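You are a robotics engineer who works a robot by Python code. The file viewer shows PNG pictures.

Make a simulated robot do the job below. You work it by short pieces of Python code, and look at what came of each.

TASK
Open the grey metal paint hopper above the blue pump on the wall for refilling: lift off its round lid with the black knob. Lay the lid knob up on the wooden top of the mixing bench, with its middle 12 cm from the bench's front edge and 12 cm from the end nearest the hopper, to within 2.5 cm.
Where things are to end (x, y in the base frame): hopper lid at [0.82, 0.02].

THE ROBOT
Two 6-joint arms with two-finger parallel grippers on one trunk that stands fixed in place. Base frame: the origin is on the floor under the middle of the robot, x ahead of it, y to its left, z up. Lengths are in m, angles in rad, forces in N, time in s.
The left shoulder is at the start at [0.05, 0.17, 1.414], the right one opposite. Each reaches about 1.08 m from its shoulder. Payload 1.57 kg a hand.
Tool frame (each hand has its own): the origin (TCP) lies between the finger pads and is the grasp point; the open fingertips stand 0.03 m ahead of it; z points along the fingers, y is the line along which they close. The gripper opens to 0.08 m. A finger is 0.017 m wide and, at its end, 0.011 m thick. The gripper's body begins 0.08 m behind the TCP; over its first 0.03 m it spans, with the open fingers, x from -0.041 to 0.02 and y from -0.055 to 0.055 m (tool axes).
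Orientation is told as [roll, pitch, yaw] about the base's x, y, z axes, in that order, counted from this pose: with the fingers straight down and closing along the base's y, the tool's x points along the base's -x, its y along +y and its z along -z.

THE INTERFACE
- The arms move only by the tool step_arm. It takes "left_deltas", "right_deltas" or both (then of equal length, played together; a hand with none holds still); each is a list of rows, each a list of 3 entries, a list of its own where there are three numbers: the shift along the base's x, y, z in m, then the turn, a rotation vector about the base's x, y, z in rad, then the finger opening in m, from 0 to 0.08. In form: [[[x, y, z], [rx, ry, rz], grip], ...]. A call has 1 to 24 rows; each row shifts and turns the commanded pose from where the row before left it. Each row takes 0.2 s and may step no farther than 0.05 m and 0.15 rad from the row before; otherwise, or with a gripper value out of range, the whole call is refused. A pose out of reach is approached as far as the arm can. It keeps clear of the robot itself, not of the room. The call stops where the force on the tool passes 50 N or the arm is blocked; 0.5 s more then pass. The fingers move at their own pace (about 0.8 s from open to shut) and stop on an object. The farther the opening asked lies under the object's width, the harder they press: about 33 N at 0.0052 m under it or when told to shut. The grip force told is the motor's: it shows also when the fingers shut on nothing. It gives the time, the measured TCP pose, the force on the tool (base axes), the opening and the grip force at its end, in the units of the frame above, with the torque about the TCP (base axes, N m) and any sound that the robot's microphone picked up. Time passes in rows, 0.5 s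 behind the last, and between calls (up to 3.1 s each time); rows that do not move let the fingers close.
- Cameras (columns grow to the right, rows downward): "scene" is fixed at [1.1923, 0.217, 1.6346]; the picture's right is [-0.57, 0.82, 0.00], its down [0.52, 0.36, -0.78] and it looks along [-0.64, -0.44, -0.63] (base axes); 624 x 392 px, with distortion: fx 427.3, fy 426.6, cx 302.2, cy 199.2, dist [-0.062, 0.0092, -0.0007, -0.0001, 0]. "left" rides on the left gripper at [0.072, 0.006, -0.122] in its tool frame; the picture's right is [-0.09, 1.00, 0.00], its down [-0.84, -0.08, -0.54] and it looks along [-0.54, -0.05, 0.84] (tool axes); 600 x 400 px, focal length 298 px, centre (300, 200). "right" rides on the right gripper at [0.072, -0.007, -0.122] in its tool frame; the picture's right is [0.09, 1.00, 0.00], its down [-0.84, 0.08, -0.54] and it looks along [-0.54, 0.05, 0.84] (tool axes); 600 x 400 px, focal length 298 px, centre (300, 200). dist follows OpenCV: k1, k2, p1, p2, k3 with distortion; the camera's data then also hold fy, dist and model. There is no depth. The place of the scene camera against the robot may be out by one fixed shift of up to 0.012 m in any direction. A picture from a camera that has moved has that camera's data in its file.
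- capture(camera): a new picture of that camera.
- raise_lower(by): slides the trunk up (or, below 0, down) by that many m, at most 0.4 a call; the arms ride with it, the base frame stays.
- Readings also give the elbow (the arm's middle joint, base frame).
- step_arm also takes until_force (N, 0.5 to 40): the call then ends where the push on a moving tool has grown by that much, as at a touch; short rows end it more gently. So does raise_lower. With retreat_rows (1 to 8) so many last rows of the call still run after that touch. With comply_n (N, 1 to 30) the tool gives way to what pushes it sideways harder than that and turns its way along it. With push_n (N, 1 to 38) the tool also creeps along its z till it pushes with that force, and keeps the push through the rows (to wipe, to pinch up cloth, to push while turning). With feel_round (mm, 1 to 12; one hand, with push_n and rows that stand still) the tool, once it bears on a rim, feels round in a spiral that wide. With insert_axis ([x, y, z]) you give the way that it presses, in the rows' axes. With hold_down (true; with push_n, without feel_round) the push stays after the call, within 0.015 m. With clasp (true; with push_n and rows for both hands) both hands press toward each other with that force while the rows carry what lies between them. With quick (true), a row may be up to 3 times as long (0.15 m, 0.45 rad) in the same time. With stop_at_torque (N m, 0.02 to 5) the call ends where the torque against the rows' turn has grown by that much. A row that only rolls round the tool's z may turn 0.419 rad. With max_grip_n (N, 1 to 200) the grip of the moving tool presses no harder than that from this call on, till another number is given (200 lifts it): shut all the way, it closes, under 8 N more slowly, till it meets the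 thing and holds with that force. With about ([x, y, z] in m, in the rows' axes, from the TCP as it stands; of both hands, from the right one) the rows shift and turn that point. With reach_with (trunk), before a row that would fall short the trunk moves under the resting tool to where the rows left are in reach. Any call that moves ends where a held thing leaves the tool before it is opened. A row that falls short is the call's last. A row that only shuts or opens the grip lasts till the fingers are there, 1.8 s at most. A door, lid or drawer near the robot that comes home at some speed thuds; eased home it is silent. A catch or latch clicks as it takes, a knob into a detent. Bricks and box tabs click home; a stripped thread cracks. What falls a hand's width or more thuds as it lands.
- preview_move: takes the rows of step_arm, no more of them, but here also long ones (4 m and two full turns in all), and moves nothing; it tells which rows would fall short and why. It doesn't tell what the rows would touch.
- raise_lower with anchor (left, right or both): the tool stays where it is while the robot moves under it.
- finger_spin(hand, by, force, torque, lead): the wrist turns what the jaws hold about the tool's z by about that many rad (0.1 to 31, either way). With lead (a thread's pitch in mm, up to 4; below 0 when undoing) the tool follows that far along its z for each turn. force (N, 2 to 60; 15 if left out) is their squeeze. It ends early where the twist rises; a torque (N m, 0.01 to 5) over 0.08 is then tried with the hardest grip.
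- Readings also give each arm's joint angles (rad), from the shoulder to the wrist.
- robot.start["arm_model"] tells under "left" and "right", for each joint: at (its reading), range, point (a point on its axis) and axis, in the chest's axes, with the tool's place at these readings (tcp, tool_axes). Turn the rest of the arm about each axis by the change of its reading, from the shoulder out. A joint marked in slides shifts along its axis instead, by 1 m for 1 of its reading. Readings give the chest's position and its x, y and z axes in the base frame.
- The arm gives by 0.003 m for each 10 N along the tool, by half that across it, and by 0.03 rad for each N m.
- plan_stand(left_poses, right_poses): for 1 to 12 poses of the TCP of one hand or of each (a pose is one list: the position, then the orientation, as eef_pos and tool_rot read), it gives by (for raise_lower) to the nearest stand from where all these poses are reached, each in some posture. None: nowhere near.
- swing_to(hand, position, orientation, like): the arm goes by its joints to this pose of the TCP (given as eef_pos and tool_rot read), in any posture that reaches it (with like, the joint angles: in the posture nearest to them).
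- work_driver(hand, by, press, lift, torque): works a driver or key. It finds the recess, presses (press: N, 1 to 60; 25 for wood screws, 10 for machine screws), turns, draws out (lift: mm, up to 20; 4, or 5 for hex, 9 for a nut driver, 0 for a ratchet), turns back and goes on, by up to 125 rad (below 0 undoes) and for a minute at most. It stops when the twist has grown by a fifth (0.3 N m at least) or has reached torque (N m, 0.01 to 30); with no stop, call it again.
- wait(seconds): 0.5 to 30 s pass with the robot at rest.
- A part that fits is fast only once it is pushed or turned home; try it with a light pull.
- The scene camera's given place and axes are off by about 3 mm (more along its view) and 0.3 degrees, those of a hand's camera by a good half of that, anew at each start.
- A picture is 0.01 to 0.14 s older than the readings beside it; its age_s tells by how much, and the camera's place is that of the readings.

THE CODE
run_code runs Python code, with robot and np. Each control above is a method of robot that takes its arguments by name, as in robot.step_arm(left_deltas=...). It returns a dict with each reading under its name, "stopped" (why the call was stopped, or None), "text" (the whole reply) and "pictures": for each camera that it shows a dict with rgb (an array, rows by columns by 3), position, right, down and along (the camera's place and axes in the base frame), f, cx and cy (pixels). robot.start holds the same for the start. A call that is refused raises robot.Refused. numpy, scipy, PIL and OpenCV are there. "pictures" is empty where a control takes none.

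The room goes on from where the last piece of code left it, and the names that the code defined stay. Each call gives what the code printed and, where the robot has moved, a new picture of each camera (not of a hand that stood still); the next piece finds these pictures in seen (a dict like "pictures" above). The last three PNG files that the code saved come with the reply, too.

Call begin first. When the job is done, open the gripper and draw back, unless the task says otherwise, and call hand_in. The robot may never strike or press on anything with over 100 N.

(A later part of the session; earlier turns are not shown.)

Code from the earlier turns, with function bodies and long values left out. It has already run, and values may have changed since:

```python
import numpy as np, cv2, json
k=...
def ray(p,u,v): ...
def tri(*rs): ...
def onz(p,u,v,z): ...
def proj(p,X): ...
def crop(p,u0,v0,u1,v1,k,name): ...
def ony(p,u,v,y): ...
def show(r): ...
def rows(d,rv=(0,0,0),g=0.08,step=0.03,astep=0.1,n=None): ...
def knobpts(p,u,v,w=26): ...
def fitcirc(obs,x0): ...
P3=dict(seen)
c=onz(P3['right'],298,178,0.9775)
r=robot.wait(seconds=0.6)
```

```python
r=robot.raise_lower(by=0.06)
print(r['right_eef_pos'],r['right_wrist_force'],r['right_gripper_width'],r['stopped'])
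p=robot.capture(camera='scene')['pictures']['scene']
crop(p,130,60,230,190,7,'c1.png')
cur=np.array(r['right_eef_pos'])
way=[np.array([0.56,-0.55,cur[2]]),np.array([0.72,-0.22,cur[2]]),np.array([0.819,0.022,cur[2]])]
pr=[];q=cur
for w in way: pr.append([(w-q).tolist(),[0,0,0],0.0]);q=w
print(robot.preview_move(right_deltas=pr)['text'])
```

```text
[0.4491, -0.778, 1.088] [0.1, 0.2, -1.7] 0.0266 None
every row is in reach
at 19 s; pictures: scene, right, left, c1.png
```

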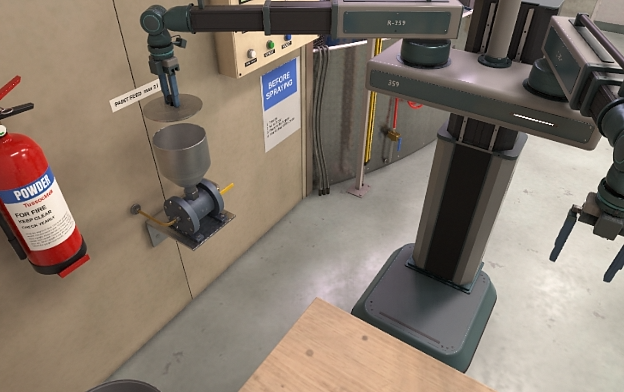

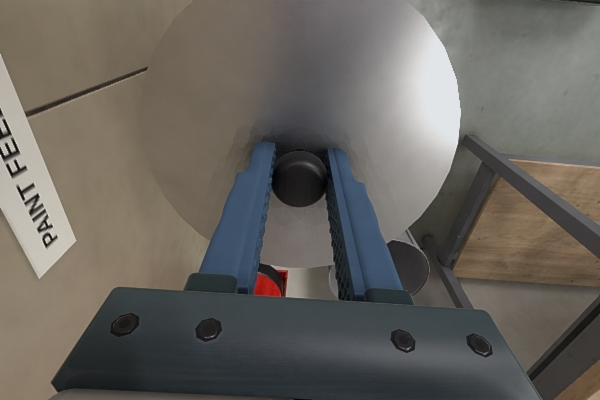

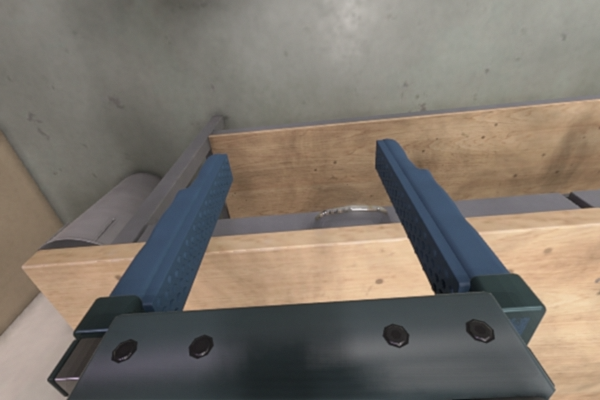

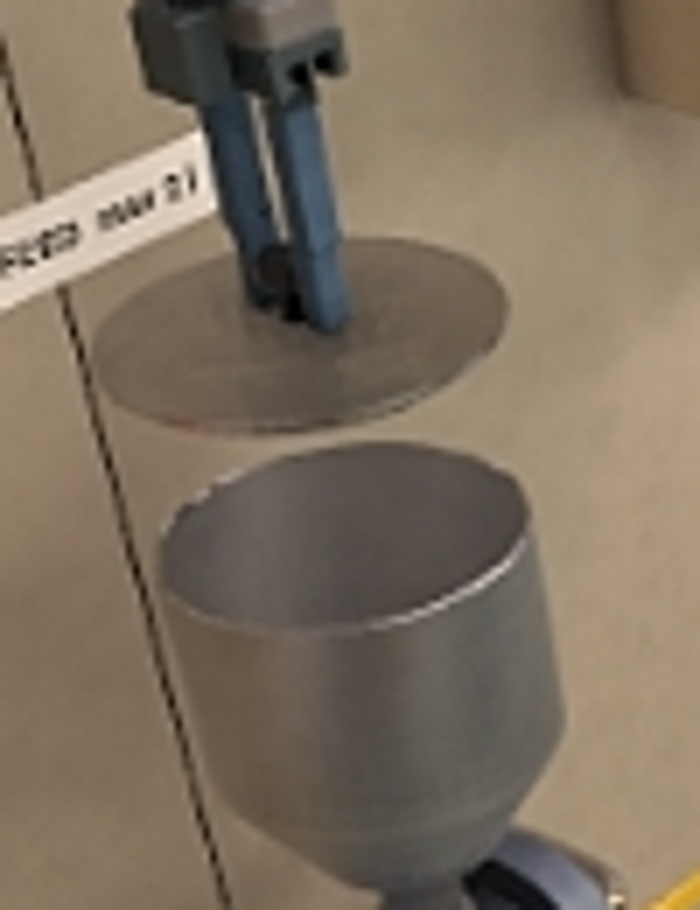

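```python
def smooth(d,n,g):
    t=np.linspace(0,1,n+1);f=3*t**2-2*t**3
    return [[(np.array(d)*(f[i+1]-f[i])).tolist(),[0,0,0],g] for i in range(n)]
d=np.array([0.63,-0.40,cur[2]])-cur
r=robot.step_arm(right_deltas=smooth(d,20,0.0))
print(r['right_eef_pos'],r['right_wrist_force'],r['right_gripper_width'],r['stopped'])
if not r['stopped']:
    d=np.array([0.818,0.022,0])-np.array(r['right_eef_pos']);d[2]=0
    r=robot.step_arm(right_deltas=smooth(d,22,0.0))
show(r)
```

```text
[0.6296, -0.3993, 1.0889] [-0.2, 0.0, -1.3] 0.0266 None
t: 28.4
left_eef_pos: [0.4941, 0.3319, 1.0888]
left_tool_rot: [0.0, 0.003, 0.0]
left_wrist_force: [0.0, 0.1, 0.1]
left_moment: [0.01, -0.01, 0.01]
left_gripper_width: 0.0801
left_grasp_force: 0.0
left_joint angles: [0.351, 0.0, 0.019, 0.051, -0.002, -1.571, -0.351]
left_elbow: [0.3952, 0.2968, 1.3116]
right_eef_pos: [0.8178, 0.0219, 1.0876]
right_tool_rot: [-0.001, 0.003, 0.0]
right_wrist_force: [0.2, -0.7, -1.3]
right_moment: [0.01, -0.06, -0.01]
right_gripper_width: 0.0266
right_grasp_force: 33.0
right_joint angles: [-0.244, 0.0, 0.187, 0.202, -0.002, -1.573, 0.244]
right_elbow: [0.7185, -0.0008, 1.3089]
right joints allow a turn about the tool's z of: [2.618, -3.142]
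trunk travel left (down, up): [-0.815, 0.155]
chest position: [0.003, 0.0016, 1.3102]
at 28 s; pictures: scene, right
```

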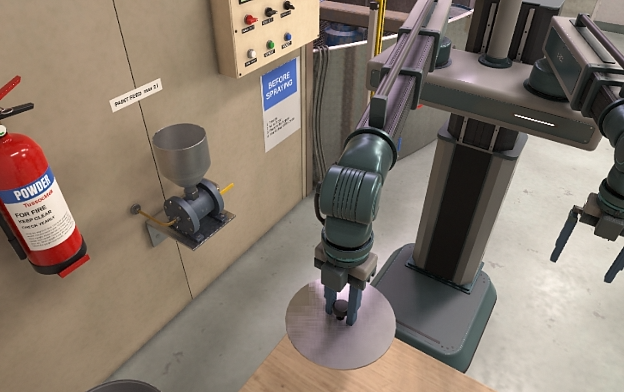

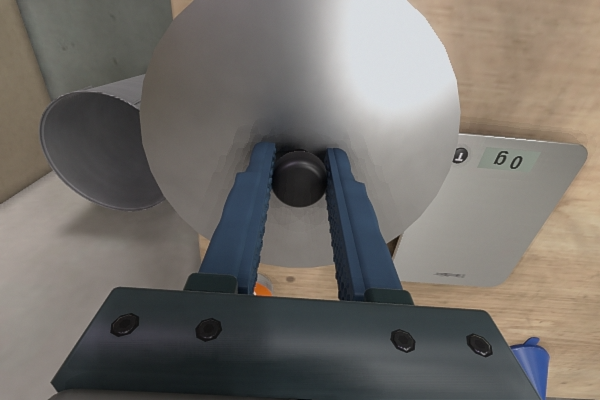

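```python
r=robot.raise_lower(by=-0.105)
print(r['right_eef_pos'],r['right_wrist_force'],r['stopped'])
r=robot.raise_lower(by=-0.048,until_force=2.5)
show(r)
r=robot.wait(seconds=0.6)
print(r['right_eef_pos'],r['right_tool_rot'],r['right_mean force'],r['right_moment'])
```

```text
[0.8177, 0.02, 0.9832] [-0.2, 0.0, -1.4] None
t: 33.0
left_eef_pos: [0.4925, 0.3322, 0.9472]
left_tool_rot: [0.0, 0.003, 0.0]
left_wrist_force: [-0.4, 0.5, 0.3]
left_moment: [0.0, 0.01, 0.01]
left_gripper_width: 0.0801
left_grasp_force: 0.1
left_joint angles: [0.351, 0.0, 0.019, 0.051, -0.002, -1.571, -0.351]
left_elbow: [0.3979, 0.2942, 1.1699]
right_eef_pos: [0.8168, 0.0203, 0.9464]
right_tool_rot: [-0.001, 0.003, 0.0]
right_wrist_force: [-0.4, -0.3, -2.0]
right_moment: [0.02, 0.01, 0.0]
right_gripper_width: 0.0266
right_grasp_force: 33.0
right_joint angles: [-0.244, 0.0, 0.187, 0.202, -0.002, -1.573, 0.244]
right_elbow: [0.72, -0.0031, 1.1674]
trunk travel left (down, up): [-0.674, 0.296]
chest position: [0.0021, 0.0008, 1.1679]
stopped: the force on the tool changed by as much as was asked; the commanded pose is now the measured one
[0.8165, 0.0205, 0.9467] [-0.001, 0.003, 0.0] [0.09, -0.35, -1.5] [0.01, 0.02, 0.02]
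at 34 s; pictures: scene, right, left
```

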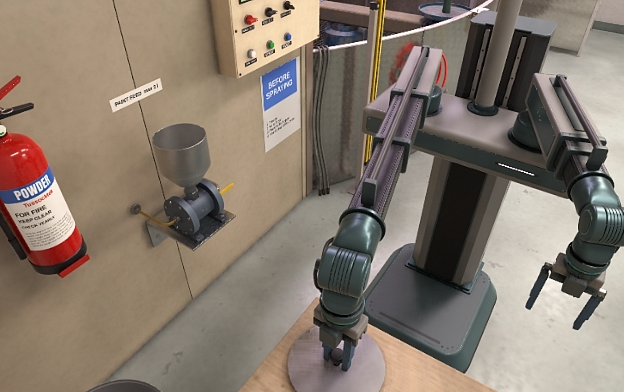

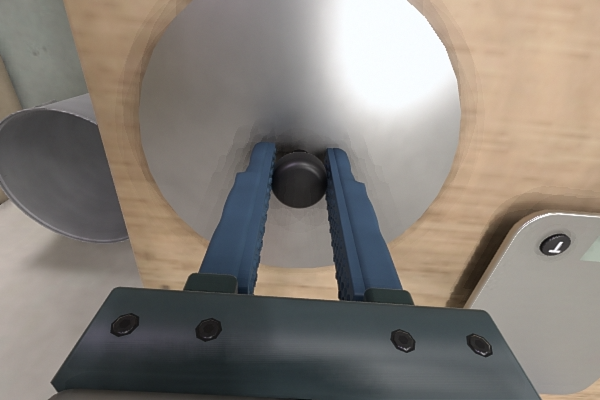

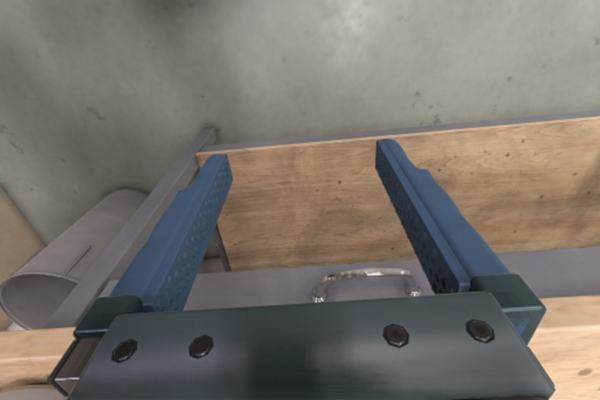

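```python
for i in range(4):
    try:
        r=robot.raise_lower(by=-0.0015,until_force=4)
    except robot.Refused as e:
        print(e);r=robot.raise_lower(by=-0.005,until_force=4)
    st=r['stopped']
    r=robot.wait(seconds=0.6)
    print(st,r['right_eef_pos'],r['right_tool_rot'],r['right_mean force'],r['right_moment'])
    if r['right_mean force'][2]>-0.3: break
```

```text
the force on the tool changed by as much as was asked; the commanded pose is now the measured one [0.8165, 0.0204, 0.9461] [-0.001, 0.003, 0.0] [-0.79, -0.06, 0.7] [0.01, 0.02, 0.01]
at 35 s; pictures: scene
```

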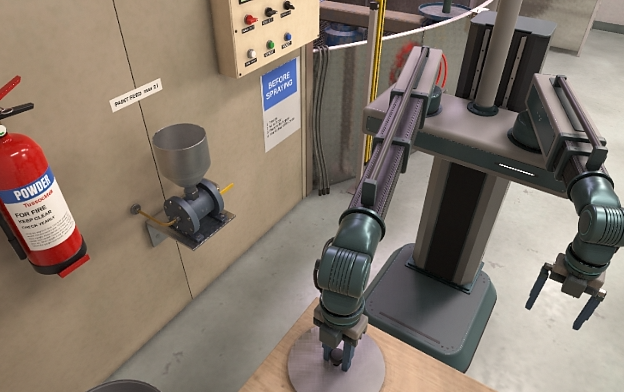

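```python
r=robot.step_arm(right_deltas=[[[0,0,0],[0,0,0],g] for g in (0.035,0.045,0.06,0.08,0.08)])
print(r['right_eef_pos'],r['right_gripper_width'],r['right_wrist_force'],r['stopped'])
P5=r['pictures']
if r['right_gripper_width']>0.06:
    r=robot.raise_lower(by=0.2)
show(r)
```

```text
[0.817, 0.02, 0.946] 0.0796 [0.6, 0.1, 0.7] None
t: 40.2
left_eef_pos: [0.4933, 0.3329, 1.1451]
left_tool_rot: [0.0, 0.003, 0.0]
left_wrist_force: [-0.1, -0.1, 0.3]
left_moment: [-0.02, 0.03, 0.01]
left_gripper_width: 0.0801
left_grasp_force: 0.0
left_joint angles: [0.351, 0.0, 0.019, 0.051, -0.002, -1.571, -0.351]
left_elbow: [0.3983, 0.2966, 1.3672]
right_eef_pos: [0.8179, 0.0198, 1.1448]
right_tool_rot: [-0.003, 0.009, 0.0]
right_wrist_force: [0.6, -0.5, -0.2]
right_moment: [-0.02, 0.02, -0.03]
right_gripper_width: 0.0796
right_grasp_force: 0.0
right_joint angles: [-0.244, 0.0, 0.188, 0.202, 0.0, -1.576, 0.243]
right_elbow: [0.7218, -0.0008, 1.3693]
trunk travel left (down, up): [-0.873, 0.097]
chest position: [0.0025, -0.0003, 1.3659]
at 40 s; pictures: scene, right, left
```

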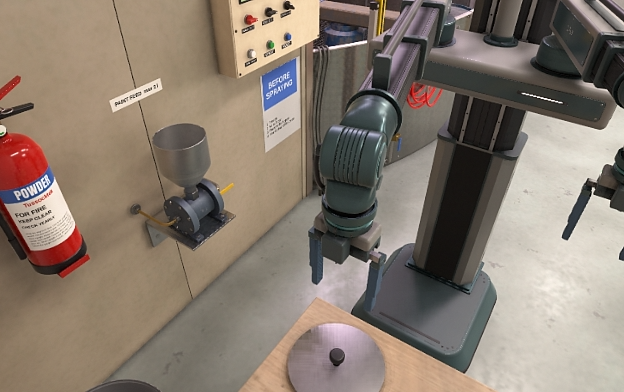

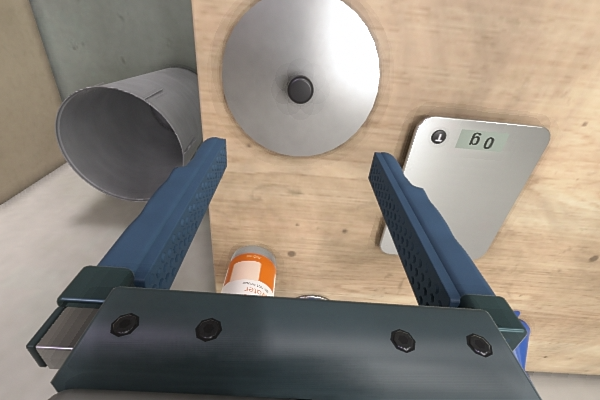

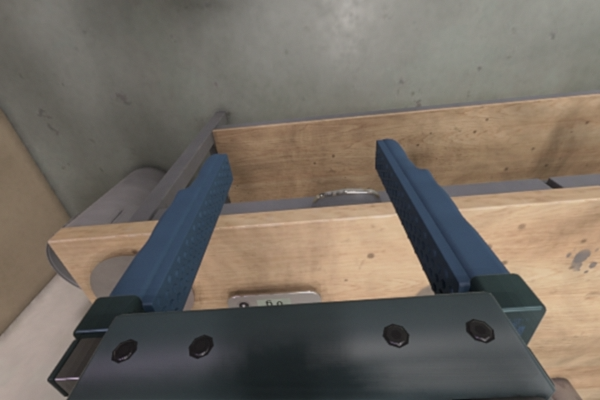

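```python
P6=dict(seen)
print('knob right',onz(P6['right'],300.5,89.5,0.935))
print('end edge',onz(P6['right'],192,0,0.9),onz(P6['right'],203,135,0.9))
r=robot.step_arm(right_deltas=smooth([-0.13,-0.03,0],10,0.08))
print(r['right_eef_pos'],r['stopped'])
P7=r['pictures']
crop(P7['right'],180,60,440,300,4,'c1.png')
ps=P7['scene']
k=onz(ps,337,355,0.935);c=onz(ps,317,297,0.9);print('scene knob',k,'corner',c,k-c)
```

```text
knob right [0.81975632 0.02221568 0.935     ]
end edge [ 0.75020204 -0.09571242  0.9       ] [ 0.89460745 -0.09628833  0.9       ]
[0.688, -0.0094, 1.1457] None
Traceback (most recent call last):
  File "code16", line 8, in <module>
    crop(P7['right'],180,60,440,300,4,'c1.png')
         ~~^^^^^^^^^
KeyError: 'right'
at 42 s; pictures: scene, right
```

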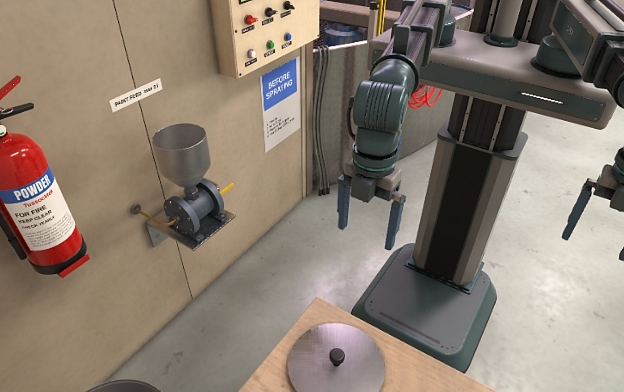

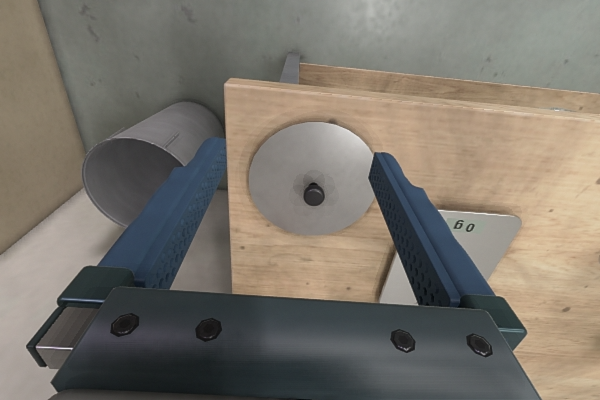

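```python
p=seen['right']
k,e=tri(ray(p,314.5,195),ray(P6['right'],300.5,89.5))
c=onz(p,224.5,83,0.9);f=onz(p,598,120,0.9)
print('knob',k,e,'corner',c,'front edge far',f,'offsets',(k-c)[:2])
```

```text
knob [0.81965641 0.02224748 0.93541938] [4.1662854422336385e-05, 4.166285442225808e-05] corner [ 0.69796693 -0.09729037  0.9       ] front edge far [0.69847973 0.36556411 0.9       ] offsets [0.12168948 0.11953785]
at 42 s; pictures: none, as the robot has not moved
```

Request:
hand_in()

```text
Handed in.
```

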